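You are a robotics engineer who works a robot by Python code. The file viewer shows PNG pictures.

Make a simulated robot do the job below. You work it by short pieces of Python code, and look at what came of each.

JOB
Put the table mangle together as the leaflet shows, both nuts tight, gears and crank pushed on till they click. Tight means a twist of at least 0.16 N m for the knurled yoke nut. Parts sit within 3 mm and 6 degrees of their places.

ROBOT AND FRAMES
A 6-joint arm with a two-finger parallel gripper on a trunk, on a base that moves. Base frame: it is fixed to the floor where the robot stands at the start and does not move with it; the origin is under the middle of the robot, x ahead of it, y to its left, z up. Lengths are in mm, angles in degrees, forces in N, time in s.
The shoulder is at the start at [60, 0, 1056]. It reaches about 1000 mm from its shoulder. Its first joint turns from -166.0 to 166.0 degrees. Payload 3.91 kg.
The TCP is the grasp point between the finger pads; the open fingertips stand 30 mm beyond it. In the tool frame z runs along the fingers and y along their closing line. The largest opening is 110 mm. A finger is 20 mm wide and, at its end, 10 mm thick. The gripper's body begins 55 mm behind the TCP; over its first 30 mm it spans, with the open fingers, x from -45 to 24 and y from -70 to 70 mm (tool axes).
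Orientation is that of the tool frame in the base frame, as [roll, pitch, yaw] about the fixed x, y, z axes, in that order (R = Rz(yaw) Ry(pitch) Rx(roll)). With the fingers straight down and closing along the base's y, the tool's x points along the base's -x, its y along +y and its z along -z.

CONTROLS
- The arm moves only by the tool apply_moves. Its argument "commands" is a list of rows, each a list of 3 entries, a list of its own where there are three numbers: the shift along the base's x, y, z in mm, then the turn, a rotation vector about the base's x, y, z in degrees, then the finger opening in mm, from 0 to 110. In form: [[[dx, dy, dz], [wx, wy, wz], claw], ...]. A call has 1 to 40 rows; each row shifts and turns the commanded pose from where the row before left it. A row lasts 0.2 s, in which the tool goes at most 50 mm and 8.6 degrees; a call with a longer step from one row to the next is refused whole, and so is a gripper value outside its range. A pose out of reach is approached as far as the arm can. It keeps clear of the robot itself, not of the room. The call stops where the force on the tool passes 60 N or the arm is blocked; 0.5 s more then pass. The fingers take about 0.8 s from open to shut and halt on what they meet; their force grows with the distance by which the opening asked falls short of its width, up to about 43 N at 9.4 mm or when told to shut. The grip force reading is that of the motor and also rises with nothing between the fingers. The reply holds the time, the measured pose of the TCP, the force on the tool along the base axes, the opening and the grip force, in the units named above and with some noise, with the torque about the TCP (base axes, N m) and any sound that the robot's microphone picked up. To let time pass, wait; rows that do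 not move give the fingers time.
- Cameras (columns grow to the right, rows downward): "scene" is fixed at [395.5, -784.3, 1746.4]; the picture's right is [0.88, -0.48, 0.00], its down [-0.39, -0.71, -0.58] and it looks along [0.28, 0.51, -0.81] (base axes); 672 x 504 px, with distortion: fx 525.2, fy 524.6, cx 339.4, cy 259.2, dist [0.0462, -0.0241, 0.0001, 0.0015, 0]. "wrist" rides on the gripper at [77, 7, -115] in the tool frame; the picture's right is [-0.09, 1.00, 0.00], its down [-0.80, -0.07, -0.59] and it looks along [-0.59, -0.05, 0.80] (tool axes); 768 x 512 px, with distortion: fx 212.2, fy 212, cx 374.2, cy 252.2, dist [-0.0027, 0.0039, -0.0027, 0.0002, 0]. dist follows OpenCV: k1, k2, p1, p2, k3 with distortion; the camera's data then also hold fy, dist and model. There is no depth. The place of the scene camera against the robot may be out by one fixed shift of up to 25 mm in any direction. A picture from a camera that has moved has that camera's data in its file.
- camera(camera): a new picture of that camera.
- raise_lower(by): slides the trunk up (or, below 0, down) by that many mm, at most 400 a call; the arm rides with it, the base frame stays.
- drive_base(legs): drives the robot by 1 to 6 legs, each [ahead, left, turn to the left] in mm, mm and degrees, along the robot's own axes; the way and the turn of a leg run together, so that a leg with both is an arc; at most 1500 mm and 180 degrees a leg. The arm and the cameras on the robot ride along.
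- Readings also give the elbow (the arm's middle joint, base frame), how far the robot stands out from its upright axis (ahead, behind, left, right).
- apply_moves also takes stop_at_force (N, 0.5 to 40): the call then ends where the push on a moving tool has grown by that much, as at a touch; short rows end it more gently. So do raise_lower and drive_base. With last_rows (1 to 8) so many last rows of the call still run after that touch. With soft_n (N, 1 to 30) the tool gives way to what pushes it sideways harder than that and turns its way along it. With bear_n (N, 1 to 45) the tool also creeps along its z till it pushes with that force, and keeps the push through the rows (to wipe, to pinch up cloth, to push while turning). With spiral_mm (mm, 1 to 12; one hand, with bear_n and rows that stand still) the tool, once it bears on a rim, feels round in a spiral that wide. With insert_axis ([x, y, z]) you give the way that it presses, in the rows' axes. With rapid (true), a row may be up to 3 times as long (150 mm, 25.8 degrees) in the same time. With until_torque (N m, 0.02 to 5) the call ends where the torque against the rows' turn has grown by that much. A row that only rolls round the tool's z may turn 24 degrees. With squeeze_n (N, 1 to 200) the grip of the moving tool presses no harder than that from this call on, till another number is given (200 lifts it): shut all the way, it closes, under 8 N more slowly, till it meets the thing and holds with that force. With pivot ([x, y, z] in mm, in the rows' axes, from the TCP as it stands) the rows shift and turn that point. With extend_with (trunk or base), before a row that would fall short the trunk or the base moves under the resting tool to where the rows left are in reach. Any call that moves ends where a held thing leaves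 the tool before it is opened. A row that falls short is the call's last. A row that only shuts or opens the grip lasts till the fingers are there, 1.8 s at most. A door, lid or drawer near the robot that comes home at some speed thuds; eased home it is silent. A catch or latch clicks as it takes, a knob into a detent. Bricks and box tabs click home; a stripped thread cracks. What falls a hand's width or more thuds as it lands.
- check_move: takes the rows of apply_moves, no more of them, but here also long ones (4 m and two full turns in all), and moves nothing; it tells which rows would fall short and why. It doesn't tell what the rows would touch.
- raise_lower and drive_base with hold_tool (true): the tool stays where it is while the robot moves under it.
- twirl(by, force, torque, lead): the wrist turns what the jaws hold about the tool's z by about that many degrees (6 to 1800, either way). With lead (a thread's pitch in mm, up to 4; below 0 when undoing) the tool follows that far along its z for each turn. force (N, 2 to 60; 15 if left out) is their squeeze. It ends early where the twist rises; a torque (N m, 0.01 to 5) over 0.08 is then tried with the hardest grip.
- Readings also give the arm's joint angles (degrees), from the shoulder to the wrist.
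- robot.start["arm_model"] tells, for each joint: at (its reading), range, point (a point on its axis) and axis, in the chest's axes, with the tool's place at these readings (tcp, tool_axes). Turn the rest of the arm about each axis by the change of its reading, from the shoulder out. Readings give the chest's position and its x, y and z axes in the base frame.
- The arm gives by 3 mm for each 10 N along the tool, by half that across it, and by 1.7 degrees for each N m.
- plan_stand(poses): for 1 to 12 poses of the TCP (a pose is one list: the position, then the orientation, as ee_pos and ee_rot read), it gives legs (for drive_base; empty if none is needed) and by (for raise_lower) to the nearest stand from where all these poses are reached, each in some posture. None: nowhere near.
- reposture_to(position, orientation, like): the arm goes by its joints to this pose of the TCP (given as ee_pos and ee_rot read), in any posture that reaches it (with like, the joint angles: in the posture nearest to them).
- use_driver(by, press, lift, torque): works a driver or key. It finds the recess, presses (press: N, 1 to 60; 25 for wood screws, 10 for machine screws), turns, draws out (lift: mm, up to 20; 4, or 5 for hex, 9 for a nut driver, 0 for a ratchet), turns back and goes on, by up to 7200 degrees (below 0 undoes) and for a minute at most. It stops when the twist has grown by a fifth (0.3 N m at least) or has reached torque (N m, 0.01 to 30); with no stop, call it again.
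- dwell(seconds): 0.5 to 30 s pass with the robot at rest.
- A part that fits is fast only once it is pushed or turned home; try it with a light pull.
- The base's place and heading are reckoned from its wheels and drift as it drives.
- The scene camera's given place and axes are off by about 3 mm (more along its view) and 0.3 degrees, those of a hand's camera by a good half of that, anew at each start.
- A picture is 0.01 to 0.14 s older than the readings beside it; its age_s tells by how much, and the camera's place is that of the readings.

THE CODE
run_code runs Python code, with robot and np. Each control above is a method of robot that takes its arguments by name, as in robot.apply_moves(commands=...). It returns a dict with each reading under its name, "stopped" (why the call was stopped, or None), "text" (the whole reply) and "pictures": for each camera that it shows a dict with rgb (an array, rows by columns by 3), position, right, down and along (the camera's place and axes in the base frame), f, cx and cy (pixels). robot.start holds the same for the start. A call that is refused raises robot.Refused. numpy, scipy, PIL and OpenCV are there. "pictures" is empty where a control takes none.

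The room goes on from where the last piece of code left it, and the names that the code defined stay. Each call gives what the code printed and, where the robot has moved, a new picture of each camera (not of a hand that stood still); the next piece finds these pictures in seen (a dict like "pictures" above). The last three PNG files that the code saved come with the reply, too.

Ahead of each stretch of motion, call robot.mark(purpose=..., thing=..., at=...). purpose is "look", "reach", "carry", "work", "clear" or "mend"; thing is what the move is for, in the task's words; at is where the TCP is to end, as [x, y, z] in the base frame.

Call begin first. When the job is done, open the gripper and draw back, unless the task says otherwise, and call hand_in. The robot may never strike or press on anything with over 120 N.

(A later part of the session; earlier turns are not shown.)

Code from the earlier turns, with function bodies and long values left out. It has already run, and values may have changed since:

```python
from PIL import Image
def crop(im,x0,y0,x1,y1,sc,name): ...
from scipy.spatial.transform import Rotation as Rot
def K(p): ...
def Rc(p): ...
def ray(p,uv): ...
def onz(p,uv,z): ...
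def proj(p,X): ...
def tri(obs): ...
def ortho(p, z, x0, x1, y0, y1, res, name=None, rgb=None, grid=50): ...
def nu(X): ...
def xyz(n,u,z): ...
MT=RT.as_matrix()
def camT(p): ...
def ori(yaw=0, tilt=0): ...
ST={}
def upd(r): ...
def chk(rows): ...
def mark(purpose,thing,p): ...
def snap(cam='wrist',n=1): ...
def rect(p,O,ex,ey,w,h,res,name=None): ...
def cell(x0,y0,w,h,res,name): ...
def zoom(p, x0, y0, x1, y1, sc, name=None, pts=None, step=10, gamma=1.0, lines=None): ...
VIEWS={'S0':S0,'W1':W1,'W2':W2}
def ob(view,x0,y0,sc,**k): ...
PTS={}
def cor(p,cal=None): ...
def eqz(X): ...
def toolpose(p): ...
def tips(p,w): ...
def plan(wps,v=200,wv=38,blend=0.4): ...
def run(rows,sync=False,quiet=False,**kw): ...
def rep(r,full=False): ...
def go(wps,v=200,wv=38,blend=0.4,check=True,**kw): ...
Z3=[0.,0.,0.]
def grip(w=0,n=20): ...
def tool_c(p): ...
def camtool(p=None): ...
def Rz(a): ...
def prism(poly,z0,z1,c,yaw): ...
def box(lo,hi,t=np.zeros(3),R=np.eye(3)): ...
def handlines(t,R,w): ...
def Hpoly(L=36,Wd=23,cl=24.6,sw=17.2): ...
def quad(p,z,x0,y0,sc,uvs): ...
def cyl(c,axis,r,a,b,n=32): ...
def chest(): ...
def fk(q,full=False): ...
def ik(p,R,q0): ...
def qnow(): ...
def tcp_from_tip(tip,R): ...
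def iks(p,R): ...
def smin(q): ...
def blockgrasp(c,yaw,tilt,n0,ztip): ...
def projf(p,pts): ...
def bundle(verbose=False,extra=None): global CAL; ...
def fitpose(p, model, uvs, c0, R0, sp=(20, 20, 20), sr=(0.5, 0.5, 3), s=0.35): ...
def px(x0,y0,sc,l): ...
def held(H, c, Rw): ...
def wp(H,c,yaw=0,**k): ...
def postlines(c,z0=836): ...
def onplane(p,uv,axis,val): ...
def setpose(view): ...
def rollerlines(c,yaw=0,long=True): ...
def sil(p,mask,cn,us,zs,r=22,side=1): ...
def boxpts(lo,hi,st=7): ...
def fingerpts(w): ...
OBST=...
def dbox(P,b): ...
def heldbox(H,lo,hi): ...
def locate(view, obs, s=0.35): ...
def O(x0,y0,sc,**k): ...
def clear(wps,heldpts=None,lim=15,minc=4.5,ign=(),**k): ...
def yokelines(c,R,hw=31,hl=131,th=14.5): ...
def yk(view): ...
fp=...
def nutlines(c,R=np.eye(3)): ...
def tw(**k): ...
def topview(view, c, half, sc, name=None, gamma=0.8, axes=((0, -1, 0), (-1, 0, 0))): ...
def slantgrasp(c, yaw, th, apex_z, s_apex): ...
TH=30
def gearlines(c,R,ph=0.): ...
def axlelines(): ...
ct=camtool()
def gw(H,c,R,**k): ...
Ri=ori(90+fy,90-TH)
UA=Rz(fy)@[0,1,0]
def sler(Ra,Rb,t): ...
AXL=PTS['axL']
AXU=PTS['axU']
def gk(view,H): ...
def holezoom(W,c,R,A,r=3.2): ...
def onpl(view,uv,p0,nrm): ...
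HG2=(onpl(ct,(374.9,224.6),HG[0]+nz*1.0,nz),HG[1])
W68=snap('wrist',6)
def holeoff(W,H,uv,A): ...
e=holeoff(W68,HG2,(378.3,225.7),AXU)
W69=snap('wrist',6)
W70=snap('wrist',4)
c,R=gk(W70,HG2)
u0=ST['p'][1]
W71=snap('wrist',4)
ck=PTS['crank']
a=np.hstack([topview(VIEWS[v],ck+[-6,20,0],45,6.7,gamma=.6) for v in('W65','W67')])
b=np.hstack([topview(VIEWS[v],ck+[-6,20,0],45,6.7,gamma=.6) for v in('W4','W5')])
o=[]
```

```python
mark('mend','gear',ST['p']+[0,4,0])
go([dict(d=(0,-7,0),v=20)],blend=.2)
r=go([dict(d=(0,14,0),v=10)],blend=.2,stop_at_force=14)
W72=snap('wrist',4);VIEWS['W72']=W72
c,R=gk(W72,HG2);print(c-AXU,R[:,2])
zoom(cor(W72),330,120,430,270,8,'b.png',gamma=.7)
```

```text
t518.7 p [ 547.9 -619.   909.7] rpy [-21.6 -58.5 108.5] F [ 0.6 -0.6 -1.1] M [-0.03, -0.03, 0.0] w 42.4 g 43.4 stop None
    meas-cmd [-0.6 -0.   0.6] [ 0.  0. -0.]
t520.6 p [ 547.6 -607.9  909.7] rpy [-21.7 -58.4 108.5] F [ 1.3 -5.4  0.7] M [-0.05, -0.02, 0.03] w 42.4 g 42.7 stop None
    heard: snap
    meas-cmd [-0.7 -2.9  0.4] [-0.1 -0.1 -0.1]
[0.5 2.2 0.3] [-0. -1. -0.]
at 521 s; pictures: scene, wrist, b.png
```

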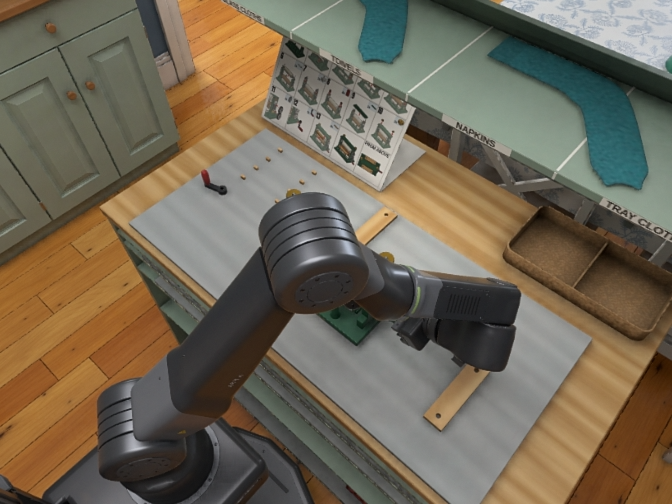

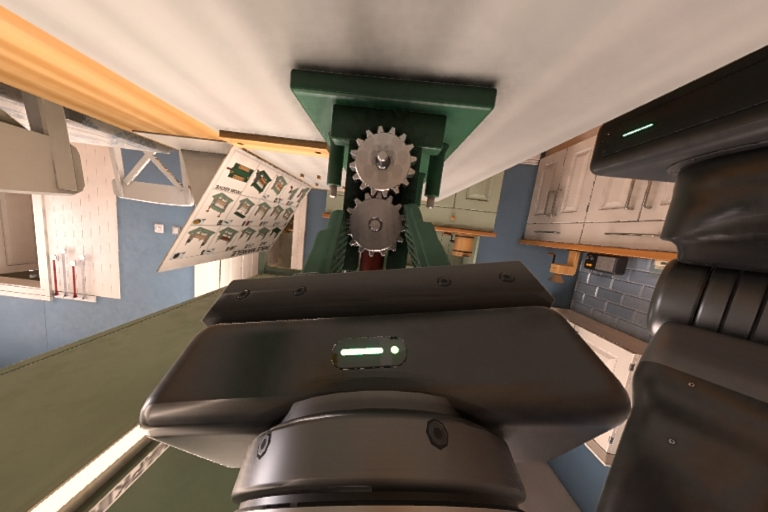

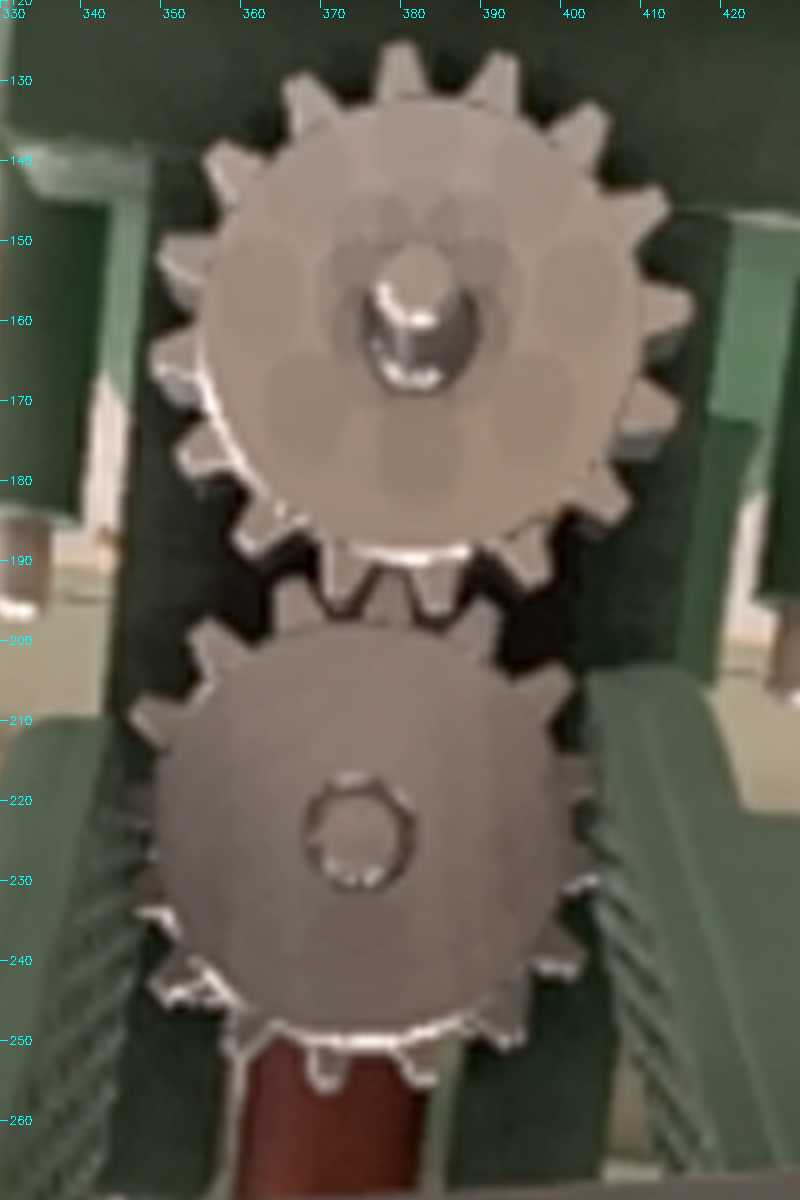

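```python
u0=ST['p'][1]
mark('work','gear',ST['p']+[0,-2,0])
rows=plan([dict(d=(0,-5.0,0),v=5)],blend=.2)
r=run(rows+[[Z3,Z3,0.]]*3);print(ST['p'][1]-u0,MT.T@np.array(r['mean force']))
W73=snap('wrist',4);VIEWS['W73']=W73
zoom(cor(W73),330,120,430,270,8,'b.png',gamma=.7)
```

```text
t522.5 p [ 547.7 -608.3  909.5] rpy [-21.7 -58.4 108.4] F [ 0.2  3.6 -0.5] M [-0.05, 0.03, -0.01] w 42.4 g 43.1 stop None
    mean force: [0.02, 3.57, -0.25]
    meas-cmd [-0.6  1.7  0.2] [-0.1 -0.1 -0.2]
-0.44381796828372444 [ 1.2  3.4 -0.2]
at 523 s; pictures: scene, wrist, b.png
```

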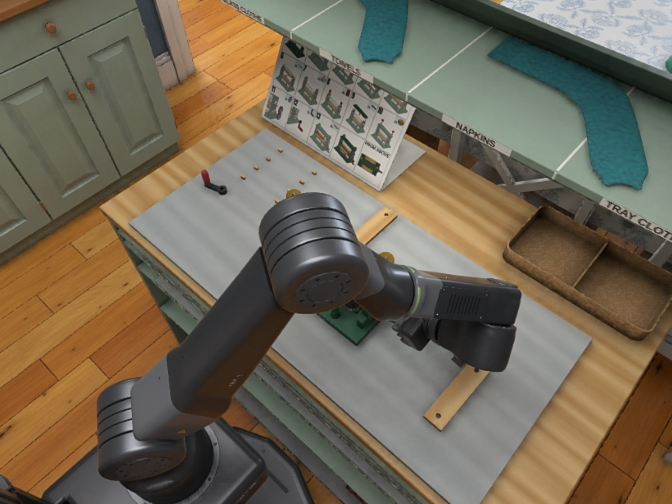

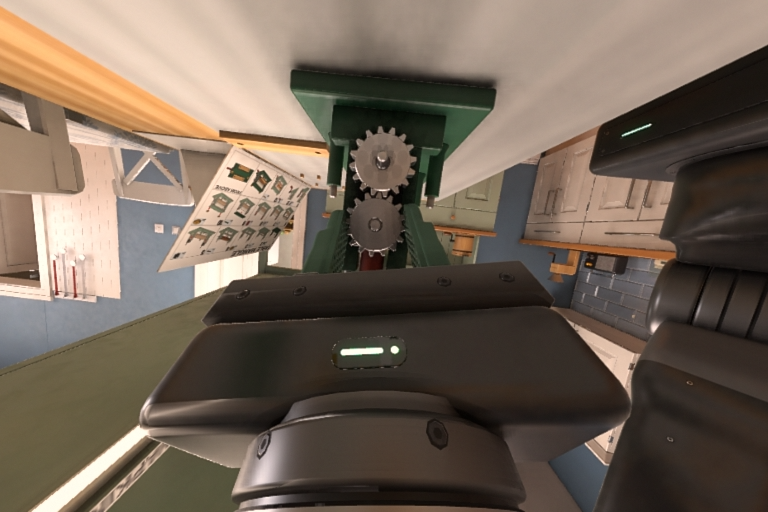

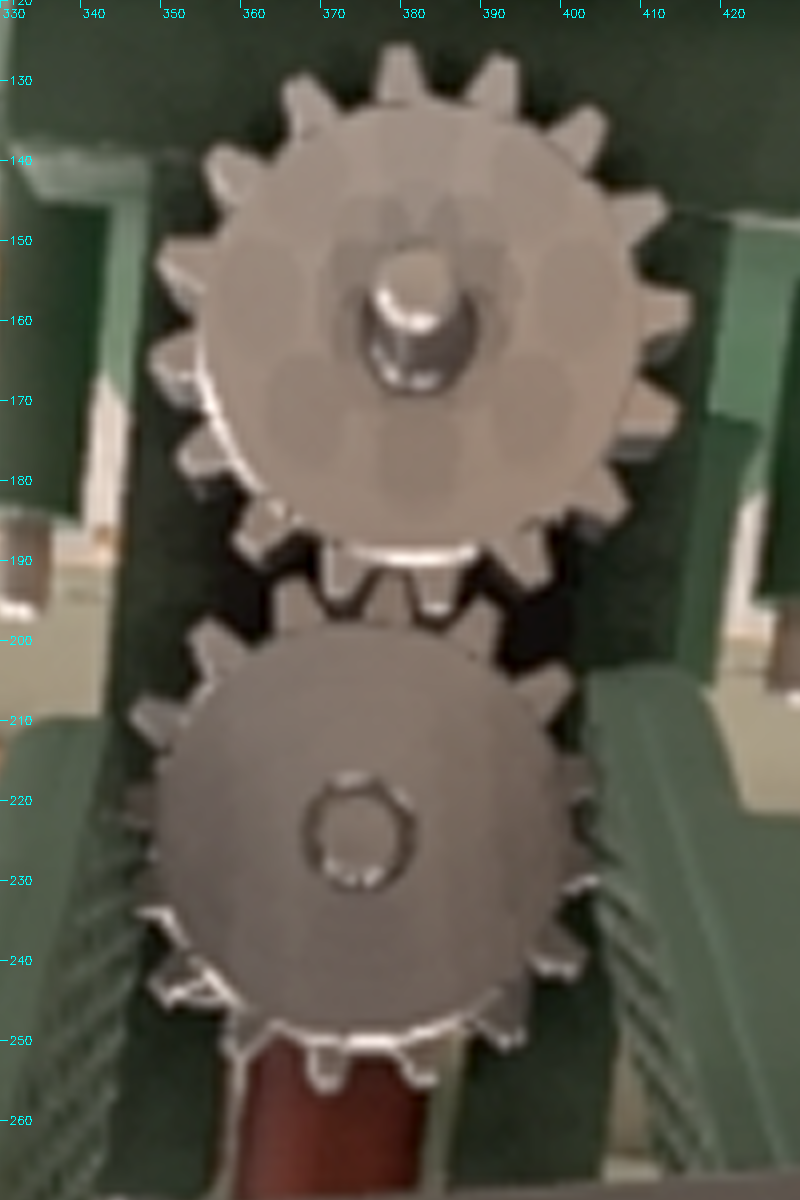

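```python
def cranklines(c,R,L=42.,hh=13.,at=8.,top=42.):
    # c: hub's top centre; R: x along the arm, z up (out)
    Ls=cyl(c,R[:,2],10.8,-hh,0)+cyl(c,R[:,2],3.6,0,0)[:1]+box((8,-6,-hh),(L+6,6,-hh+at),c,R)
    return Ls+cyl(c+R[:,0]*L,R[:,2],8,-hh+at+10,top)
ck=PTS['crank'];CY=105.
zoom(cor(VIEWS['W30']),410,135,560,230,8,'a.png',lines=cranklines(ck,Rz(CY)),gamma=.6)
zoom(cor(VIEWS['W16']),600,135,768,205,7,'b.png',lines=cranklines(ck,Rz(CY)),gamma=.6)
zoom(cor(VIEWS['W17']),505,210,585,305,10,'c.png',lines=cranklines(ck,Rz(CY)),gamma=.6)
```

```text
at 523 s; pictures: a.png, b.png, c.png
```

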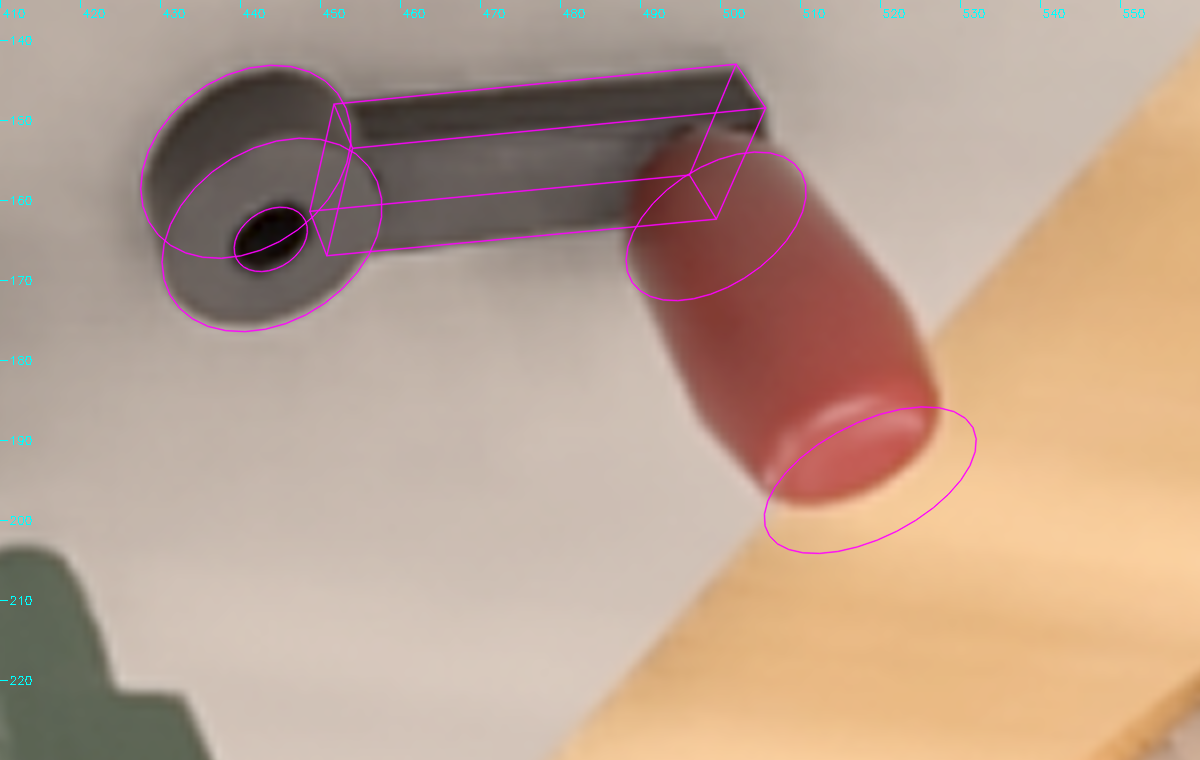

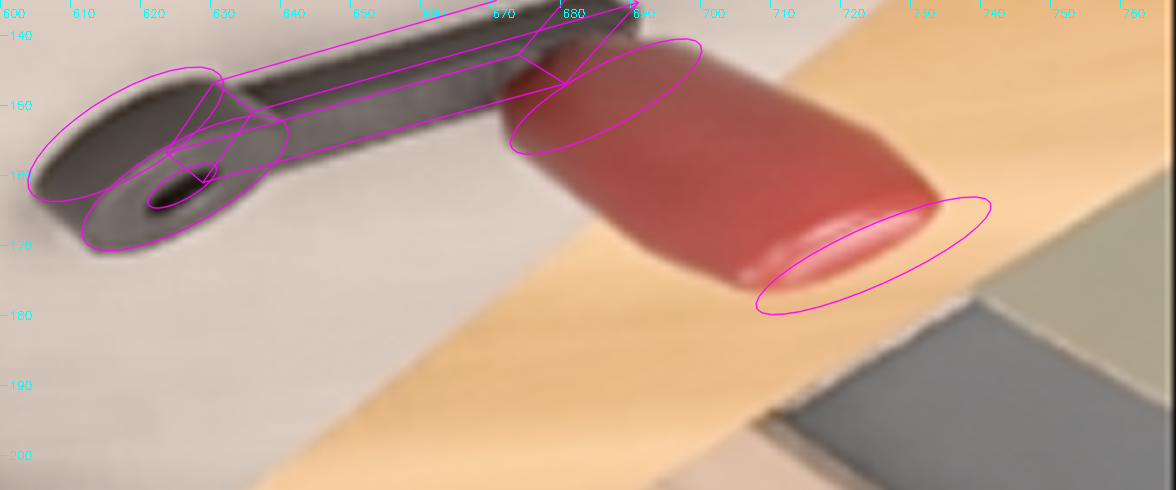

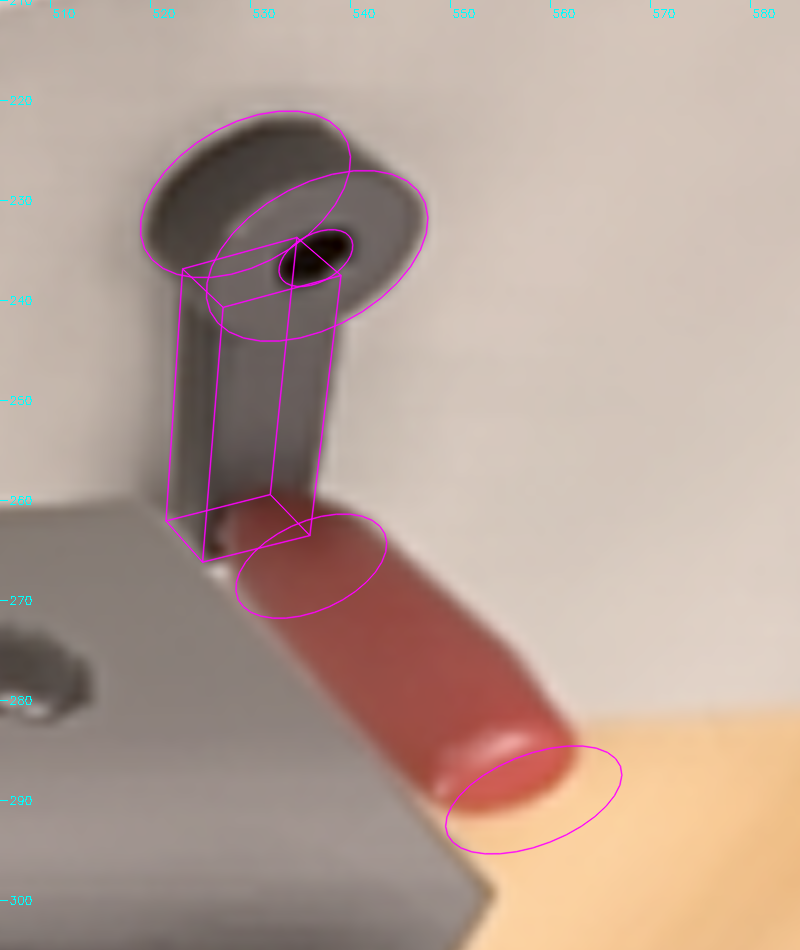

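```python
OBST['gearU']=np.array([[527,-591,876],[575,-577,925]])
OBST['handle']=np.array([[558,-37,792],[576,-19,845]])
Gp,Gr=slantgrasp(ck,CY-180,TH,793.8,-2.0)
Rc_=ST['cR']
Rm=Rot.from_euler('x',42,degrees=True)*ori(5)
print(Rm.apply([0,0,1]),np.degrees((Rm*Rc_.inv()).magnitude()),np.degrees((Gr*Rm.inv()).magnitude()))
wps=[dict(p=(547,-664,922),w=62,v=140),dict(p=(445,-625,950),R=sler(Rc_,Rm,.35),v=240),dict(p=(425,-370,950),R=Rm,w=44,v=245),dict(p=(485,-170,930),R=sler(Rm,Gr,.6),v=245),dict(p=Gp+[-10,-8,70],R=Gr,w=40,v=200),dict(p=Gp+[0,0,22],v=110)]
cw=ST['cw'];ST['cw']=60.
try: clear(wps+[dict(p=Gp)],lim=45,ign=('fing-gear','fing-table','fing-post','fing-crank'),wv=42)
except Exception as ex: print(ex)
ST['cw']=cw
```

```text
[-0.   0.7 -0.7] 95.19879288099118 83.85411364856908
29 rows; {'body-postFR': (42.7, 10), 'body-pinR': (41.3, 10), 'body-postFL': (36.3, 18), 'body-pinL': (34.0, 17), 'body-yoke': (27.2, 18), 'fing-table': (0.8, 28), 'fing-postFR': (11.2, 0), 'fing-postBR': (11.2, 0), 'fing-studR': (36.4, 0), 'fing-axles': (29.8, 0), 'fing-yoke': (31.7, 0), 'fing-nutR': (43.5, 0), 'fing-crank': (-4.7, 28), 'fing-handle': (19.6, 26), 'fing-gearL': (4.0, 0), 'fing-axleU': (22.1, 0), 'fing-gearU': (2.8, 0)}
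q min [ -36.   17.    0.   66.   33.   50. -143.] max [ 38.  53.   0. 107.  52.  98.  95.] smin 0.4
at 523 s; pictures: none, as the robot has not moved
```

```python
mark('clear','gear',(547,-664,922))
run([[Z3,Z3,62.]])
mark('reach','crank',Gp)
go(wps,wv=42)
W74=snap('wrist',3);VIEWS['W74']=W74
zoom(cor(W74),290,110,470,280,6,'a.png',lines=cranklines(ck,Rz(CY),top=38),gamma=.7)
S14=snap('scene',6);zoom(cor(S14),330,240,420,340,11,'b.png',gamma=.7,pts=[AXL,AXU])
```

```text
t523.6 p [ 548.2 -608.6  909.6] rpy [-21.5 -58.4 108.3] F [ 0.3 -0.2  0. ] M [-0.01, 0.01, 0.0] w 62.5 g 0.1 stop None
    mean force: [-0.47, 1.1, 0.46]
    meas-cmd [0.1 0.8 0.2] [-0.1  0.  -0. ]
t530.5 p [579.4 -75.9 847.6] rpy [ -0.4  30.  -74.9] F [0.9 1.3 0.5] M [0.01, -0.03, 0.0] w 40.1 g 0.1 stop None
    meas-cmd [-0.6  0.3  0.8] [-0.1  0.3  0.3]
at 530 s; pictures: scene, wrist, a.png, b.png
```

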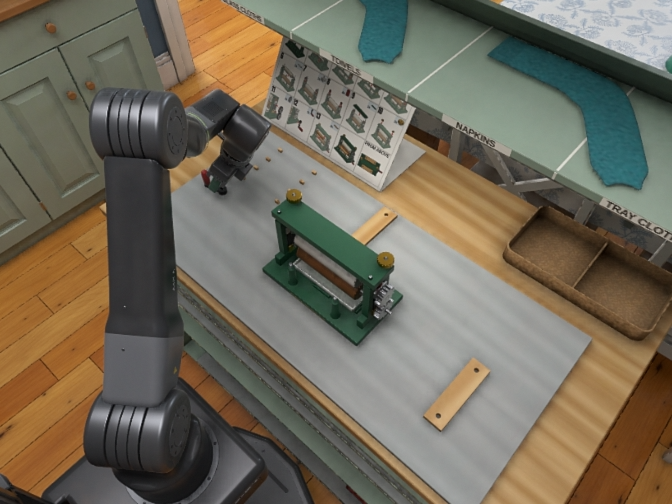

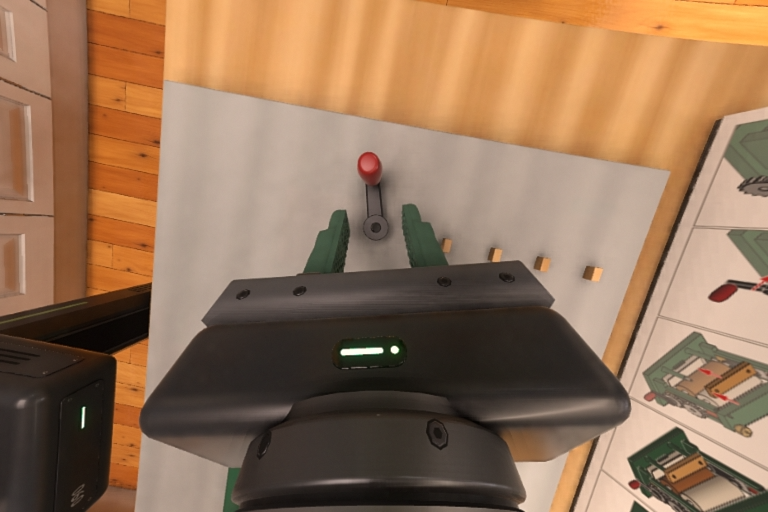

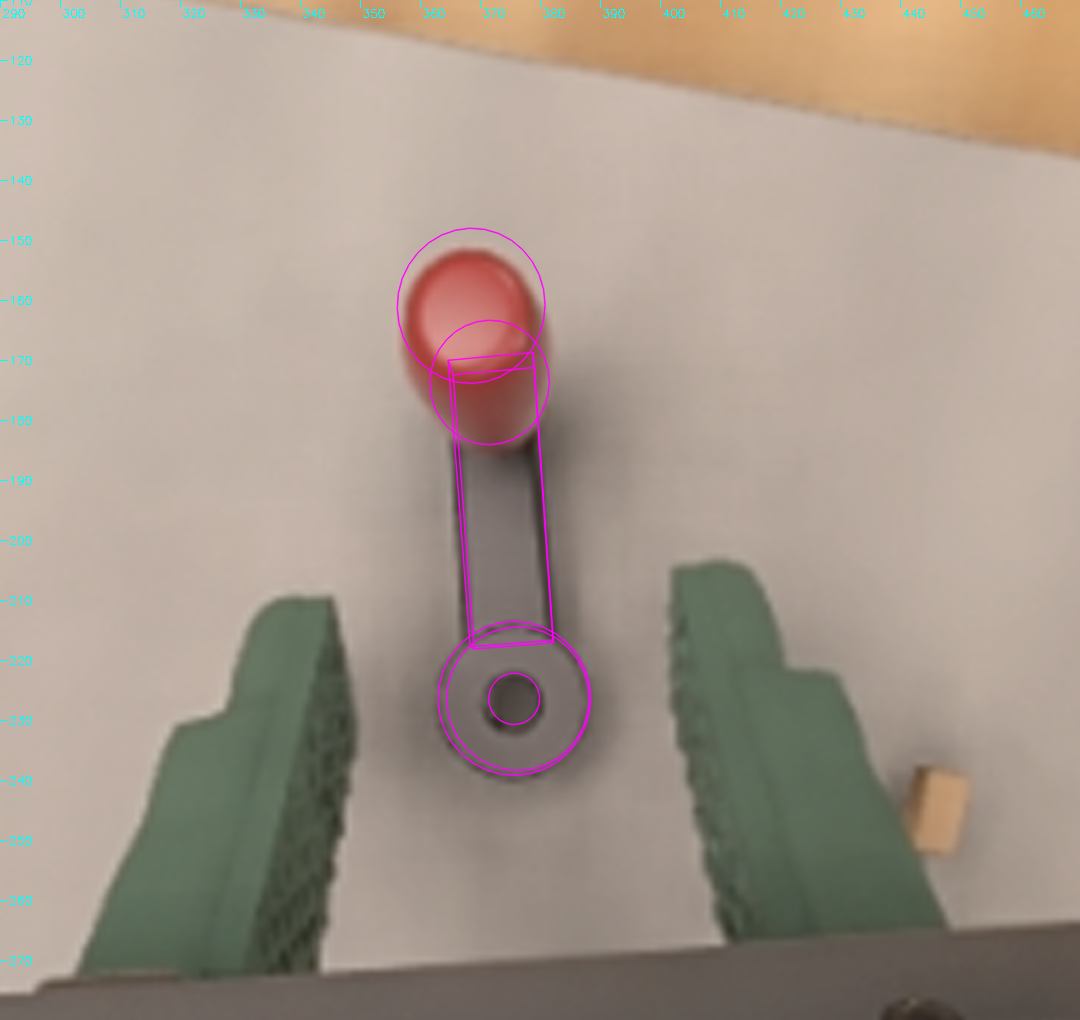

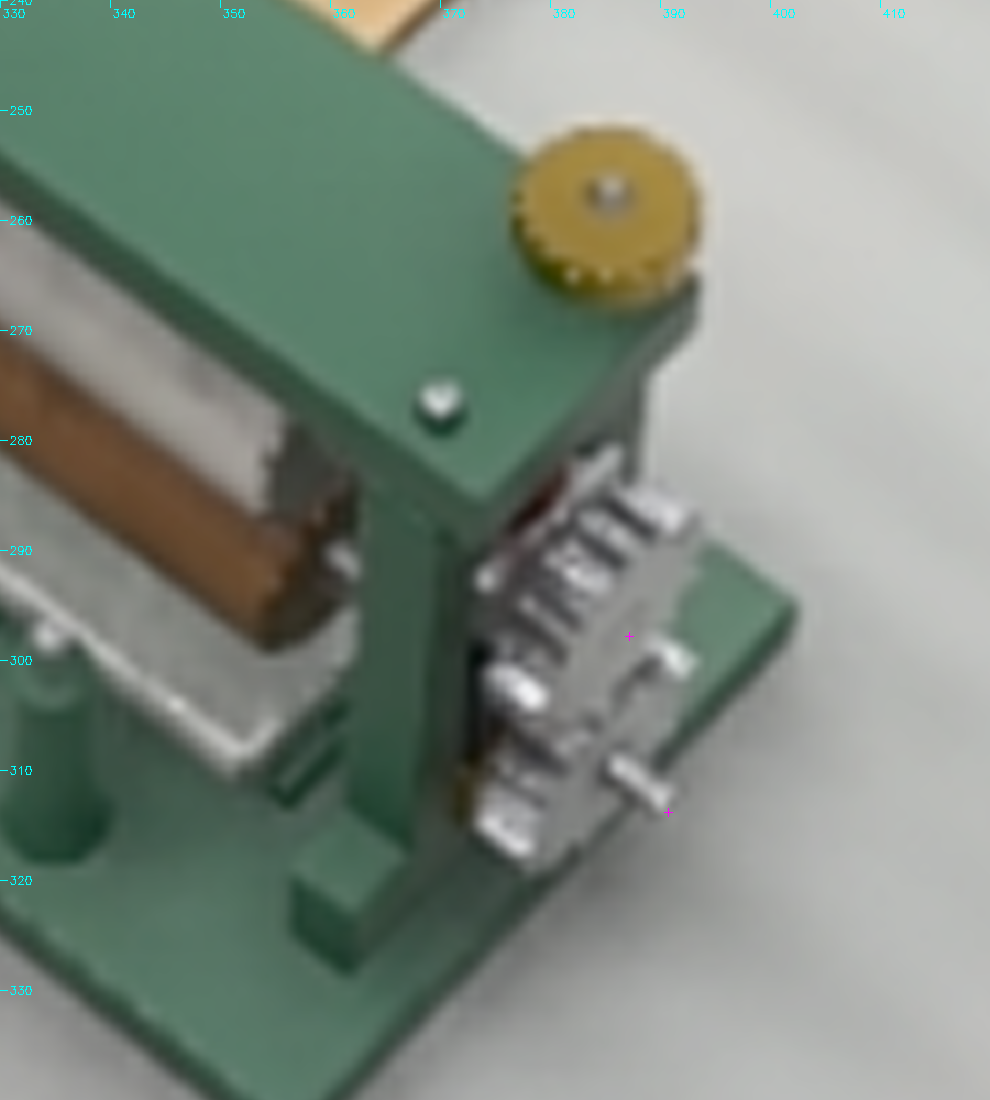

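```python
ckv=onz(cor(W74),(290+514/6,110+703/6),805.6);print(ckv)
Gp,Gr=slantgrasp(ckv,CY-180,TH,794.3,-2.0)
p,R=toolpose(W74);d=Gp-p;print(d)
go([dict(d=d*[.7,.7,0]+[0,0,-14],w=35,v=50),dict(d=(0,0,d[2]+14),v=15)],blend=.2,stop_at_force=4)
W75=snap('wrist',3);VIEWS['W75']=W75
p,R=toolpose(W75);print('apex',p+R@[-10,0,30],'want',Gp+Gr.apply([-10,0,30]))
if ST['r']['stopped'] is None and abs((p+R@[-10,0,30])[2]-794.6)<2.3:
    grip(0,43)
    W76=snap('wrist',3);VIEWS['W76']=W76
    p,R=toolpose(W76);print(p,R.T@(ckv-p))
    zoom(cor(W76),310,120,440,275,7,'a.png',lines=cranklines(ckv,Rz(CY),top=38),gamma=.7)
```

```text
[578.  -68.8 805.6]
[ -0.2  -1.  -22. ]
t532.5 p [579.6 -77.8 825.8] rpy [ -0.5  30.  -74.9] F [ 0.6 -0.6  0.5] M [0.02, 0.02, 0.01] w 35.2 g 0.0 stop None
    meas-cmd [-0.1 -1.1  0.7] [-0.1  0.3  0.2]
apex [578.7 -71.4 794. ] want [578.6 -70.7 794.3]
t533.3 p [579.5 -77.8 825.6] rpy [  0.   30.2 -74.7] F [-0.1 -1.  -1. ] M [0.02, 0.02, 0.01] w 20.6 g 43.1 stop None
    mean force: [0.09, 0.13, 0.47]
    meas-cmd [-0.2 -0.6  0.2] [ 0.3 -0.2  0.1]
[580.2 -77.6 824.1] [-1.4  0.2 20.6]
at 533 s; pictures: scene, wrist, a.png
```

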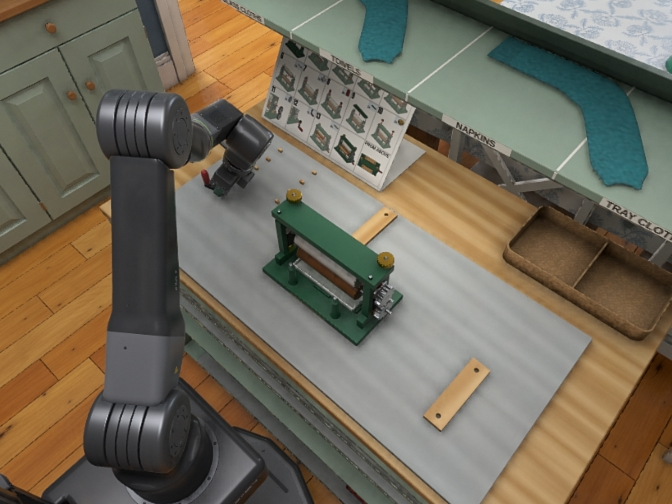

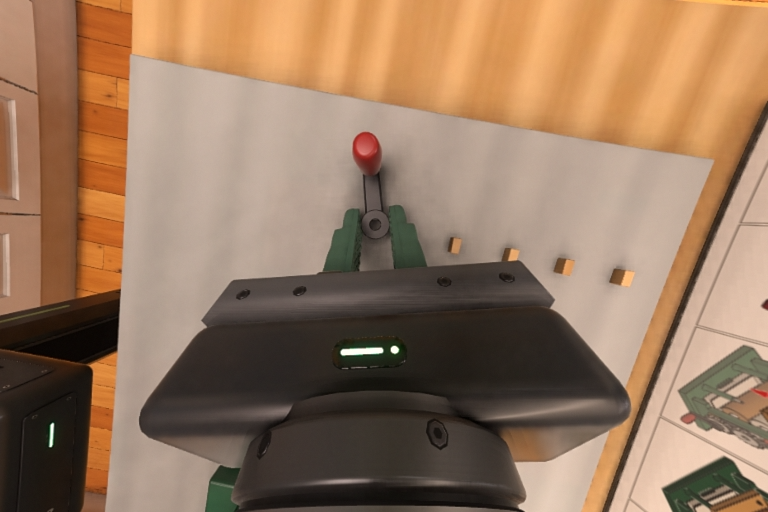

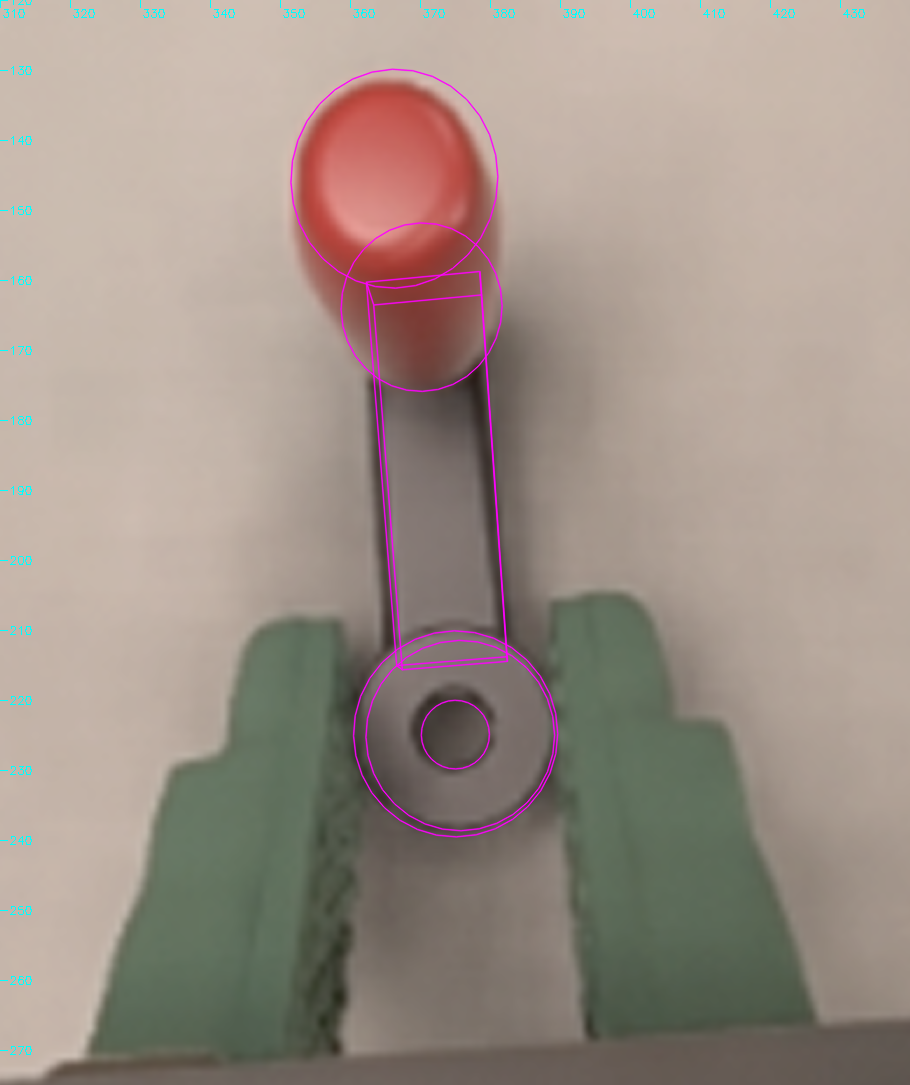

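```python
HCR=Gr.inv().as_matrix()@Rz(CY);nz=HCR[:,2]
HC=(onpl(ct,(374.8,223.9),np.array([-1.2,0.2,21.0]),nz),HCR);print(HC[0])
CP=np.vstack([heldbox(HC,(-11,-11,-13),(11,11,0)),heldbox(HC,(8,-6,-13),(48,6,-5)),heldbox(HC,(33,-9,-5),(51,9,39))])
print(Ri.as_matrix()@HCR)
cH=AXL-UA*(13+7)
Rc_=ST['cR']
wps=[dict(d=(-3,-3,45),v=130),dict(p=(485,-170,930),R=sler(Rc_,Rm,.4),v=245),dict(p=(425,-370,945),R=Rm,v=245),dict(p=(440,-635,925),R=sler(Rm,Ri,.65),v=245),gw(HC,cH-UA*36+[-12,0,14],Ri,v=200),gw(HC,cH-UA*12+[0,0,1],Ri,v=100),gw(HC,cH,Ri,v=50)]
clear(wps,CP,lim=35,ign=('fing-table','fing-crank','held-crank','held-handle'),wv=42)
mark('carry','crank',gw(HC,AXL,Ri)['p'])
go(wps,wv=42)
del OBST['crank'],OBST['handle']
W77=snap('wrist',6);VIEWS['W77']=W77
c,R=gk(W77,HC);print(c-AXL,R[:,2])
def holezoom(W,c,R,A,r=3.2,rh=5,th=12):
    a=zoom(cor(W),360,210,392,240,18,gamma=.6,step=5)
    b=zoom(cor(W),360,210,392,240,18,gamma=.6,step=5,lines=cyl(c,R[:,2],rh,-th,0)+cyl(A,UA,r,0,0))
    Image.fromarray(np.hstack([a,b])).save('a.png');print(projf(cor(W),[c,c-th*R[:,2],A]))
holezoom(W77,c,R,AXL,3.2,3.9,13)
zoom(cor(W77),280,110,470,280,6,'b.png',lines=cranklines(c,R,top=38),pts=fp,gamma=.7)
```

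```text
[-0.9  0.2 21.2]
[[ 0.  1. -0.]
 [-0. -0. -1.]
 [-1.  0.  0.]]
27 rows; {'body-pinL': (33.5, 9), 'body-yoke': (26.5, 9), 'fing-table': (3.6, 0), 'fing-axles': (8.4, 26), 'fing-crank': (-6.8, 0), 'fing-handle': (16.6, 0), 'fing-gearL': (20.2, 26), 'fing-gearU': (26.2, 26), 'held-table': (2.8, 0), 'held-base': (29.4, 26), 'held-axles': (6.4, 26), 'held-crank': (-6.2, 0), 'held-handle': (-8.1, 1), 'held-gearL': (19.4, 26), 'held-axleU': (33.8, 26), 'held-gearU': (21.5, 26)}
q min [ -36.   18.    0.   67.   34.   51. -135.] max [ 39.  54.   0. 107.  48.  99.  93.] smin 0.41
t539.1 p [ 550.4 -643.9  865.6] rpy [  0.5 -60.1  89.4] F [0.1 1.  0.3] M [0.02, 0.02, -0.01] w 20.6 g 43.2 stop None
    meas-cmd [-0.3 -1.6  0. ] [0.1 0.2 0.1]
[  1.4 -22.   -0.3] [-0. -1. -0.]
[[374.8 223.9]
 [375.5 224.2]
 [377.6 224.4]]
at 539 s; pictures: scene, wrist, a.png, b.png
```

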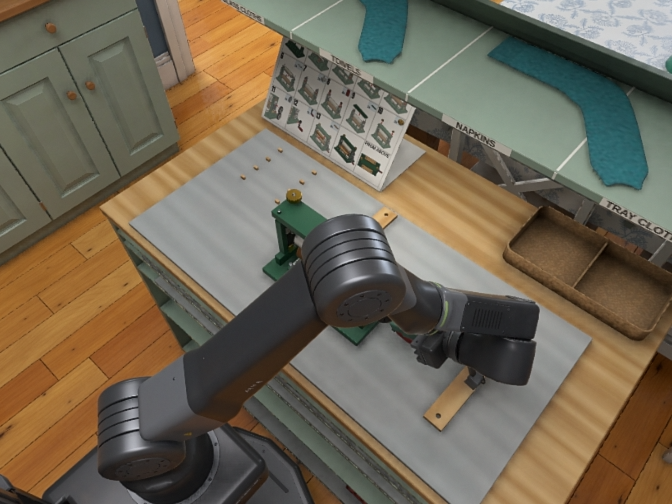

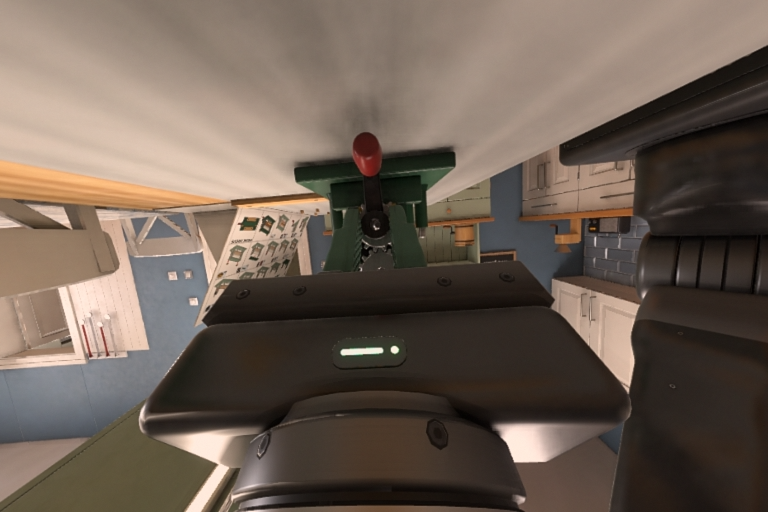

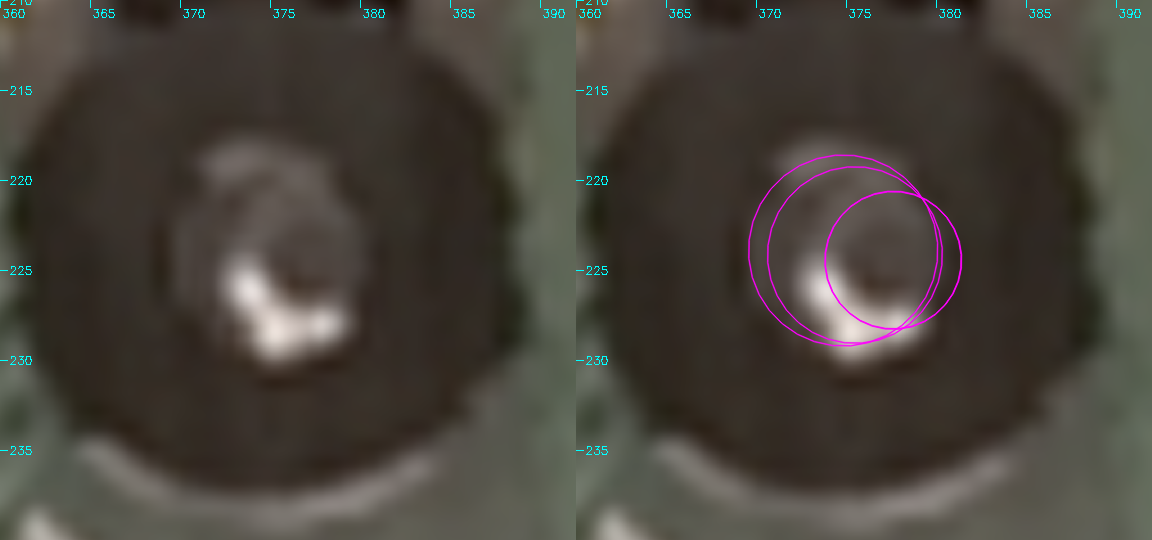

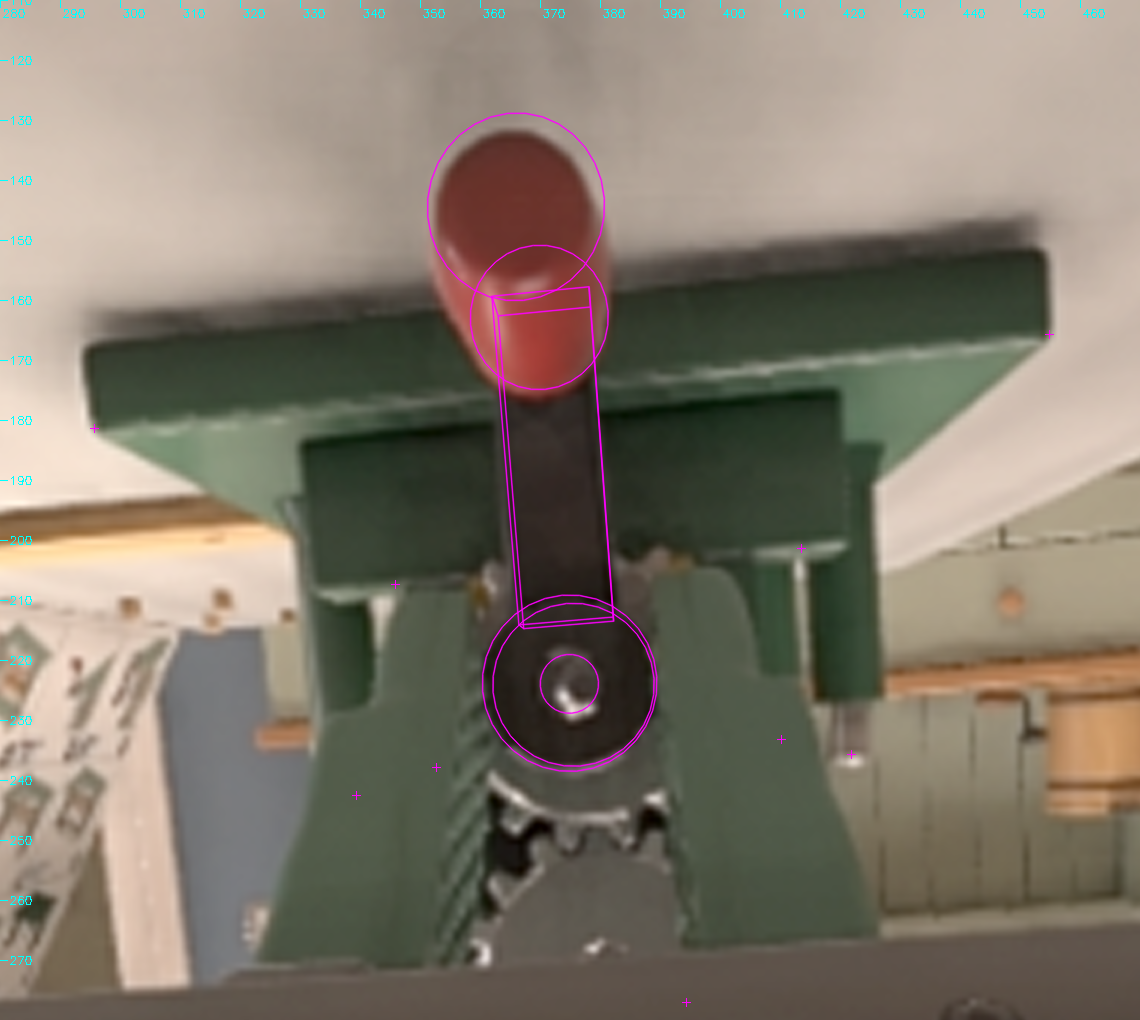

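```python
e=holeoff(W77,HC,(376.9,223.9),AXL);print(e)
go([dict(d=e*.6+[0,7,0])],v=20,blend=.2)
W78=snap('wrist',6);VIEWS['W78']=W78
c,R=gk(W78,HC);print(c-AXL,R[:,2])
holezoom(W78,c,R,AXL,3.2,3.9,13)
```

```text
[-0.9  0.  -0.3]
t540.7 p [ 550.4 -635.   866.3] rpy [  0.5 -60.1  89.4] F [-0.4 -2.6 -0.1] M [0.03, -0.01, 0.02] w 20.6 g 43.4 stop None
    meas-cmd [0.3 0.8 0.9] [0.1 0.2 0.1]
[  0.3 -13.1   0.2] [-0. -1. -0.]
[[374.8 223.9]
 [375.5 224.2]
 [375.9 223.8]]
at 541 s; pictures: scene, wrist, a.png
```

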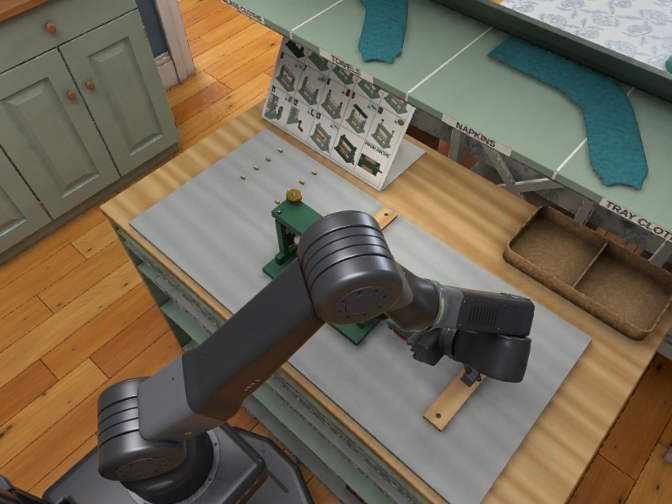

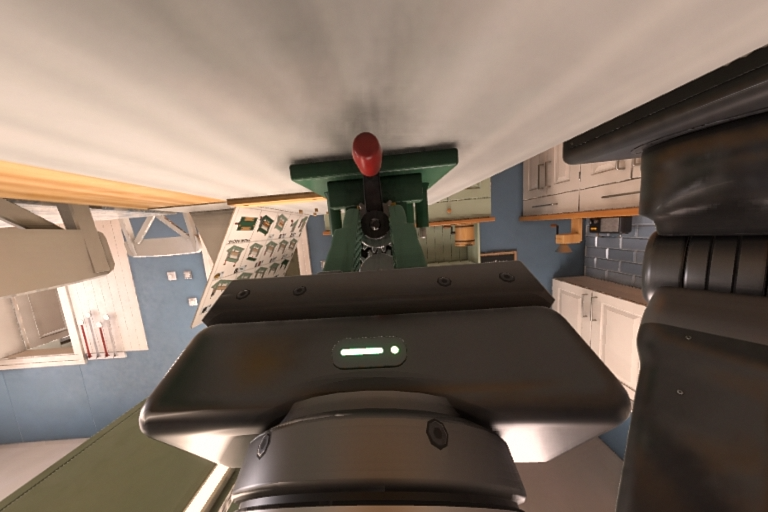

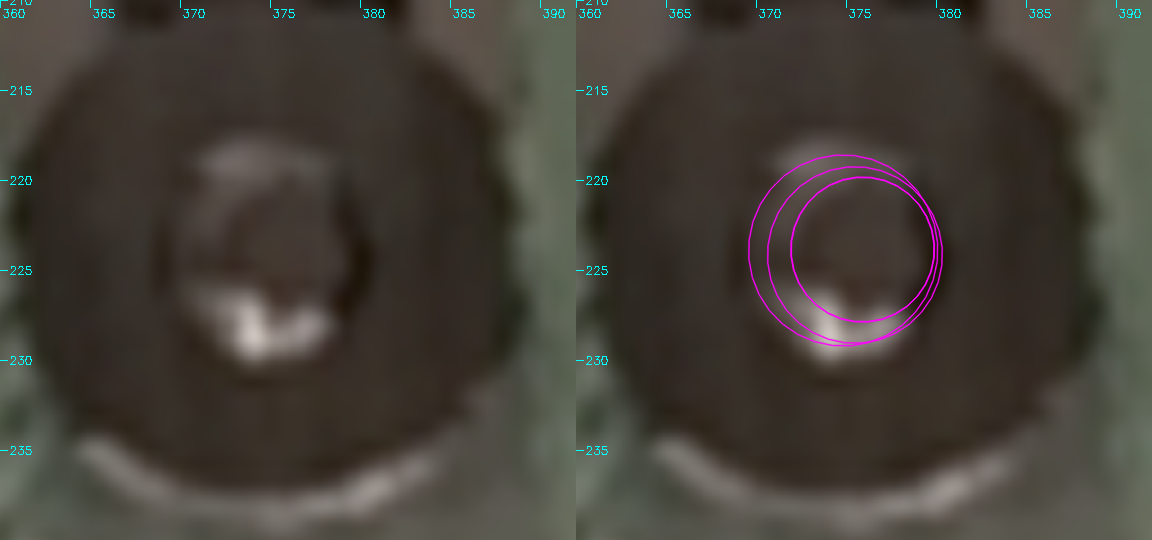

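```python
mark('work','crank',ST['p']+[0,14,0])
r=go([dict(d=(0.1,16.5,0),v=11)],blend=.2,stop_at_force=12)
W79=snap('wrist',6);VIEWS['W79']=W79
c,R=gk(W79,HC);print(c-AXL,R[:,2])
holezoom(W79,c,R,AXL,3.2,3.9,13)
```

```text
t542.7 p [ 550.1 -620.9  866.4] rpy [  0.6 -59.9  89.4] F [-1.9 -6.3  1.6] M [-0.02, 0.02, 0.06] w 20.6 g 43.0 stop None
    heard: snap
    meas-cmd [-0.2 -1.9  0.7] [-0.2  0.2  0.1]
[1.3 0.9 1.1] [-0. -1.  0.]
[[374.8 223.9]
 [375.5 224.2]
 [376.5 222.3]]
at 543 s; pictures: scene, wrist, a.png
```

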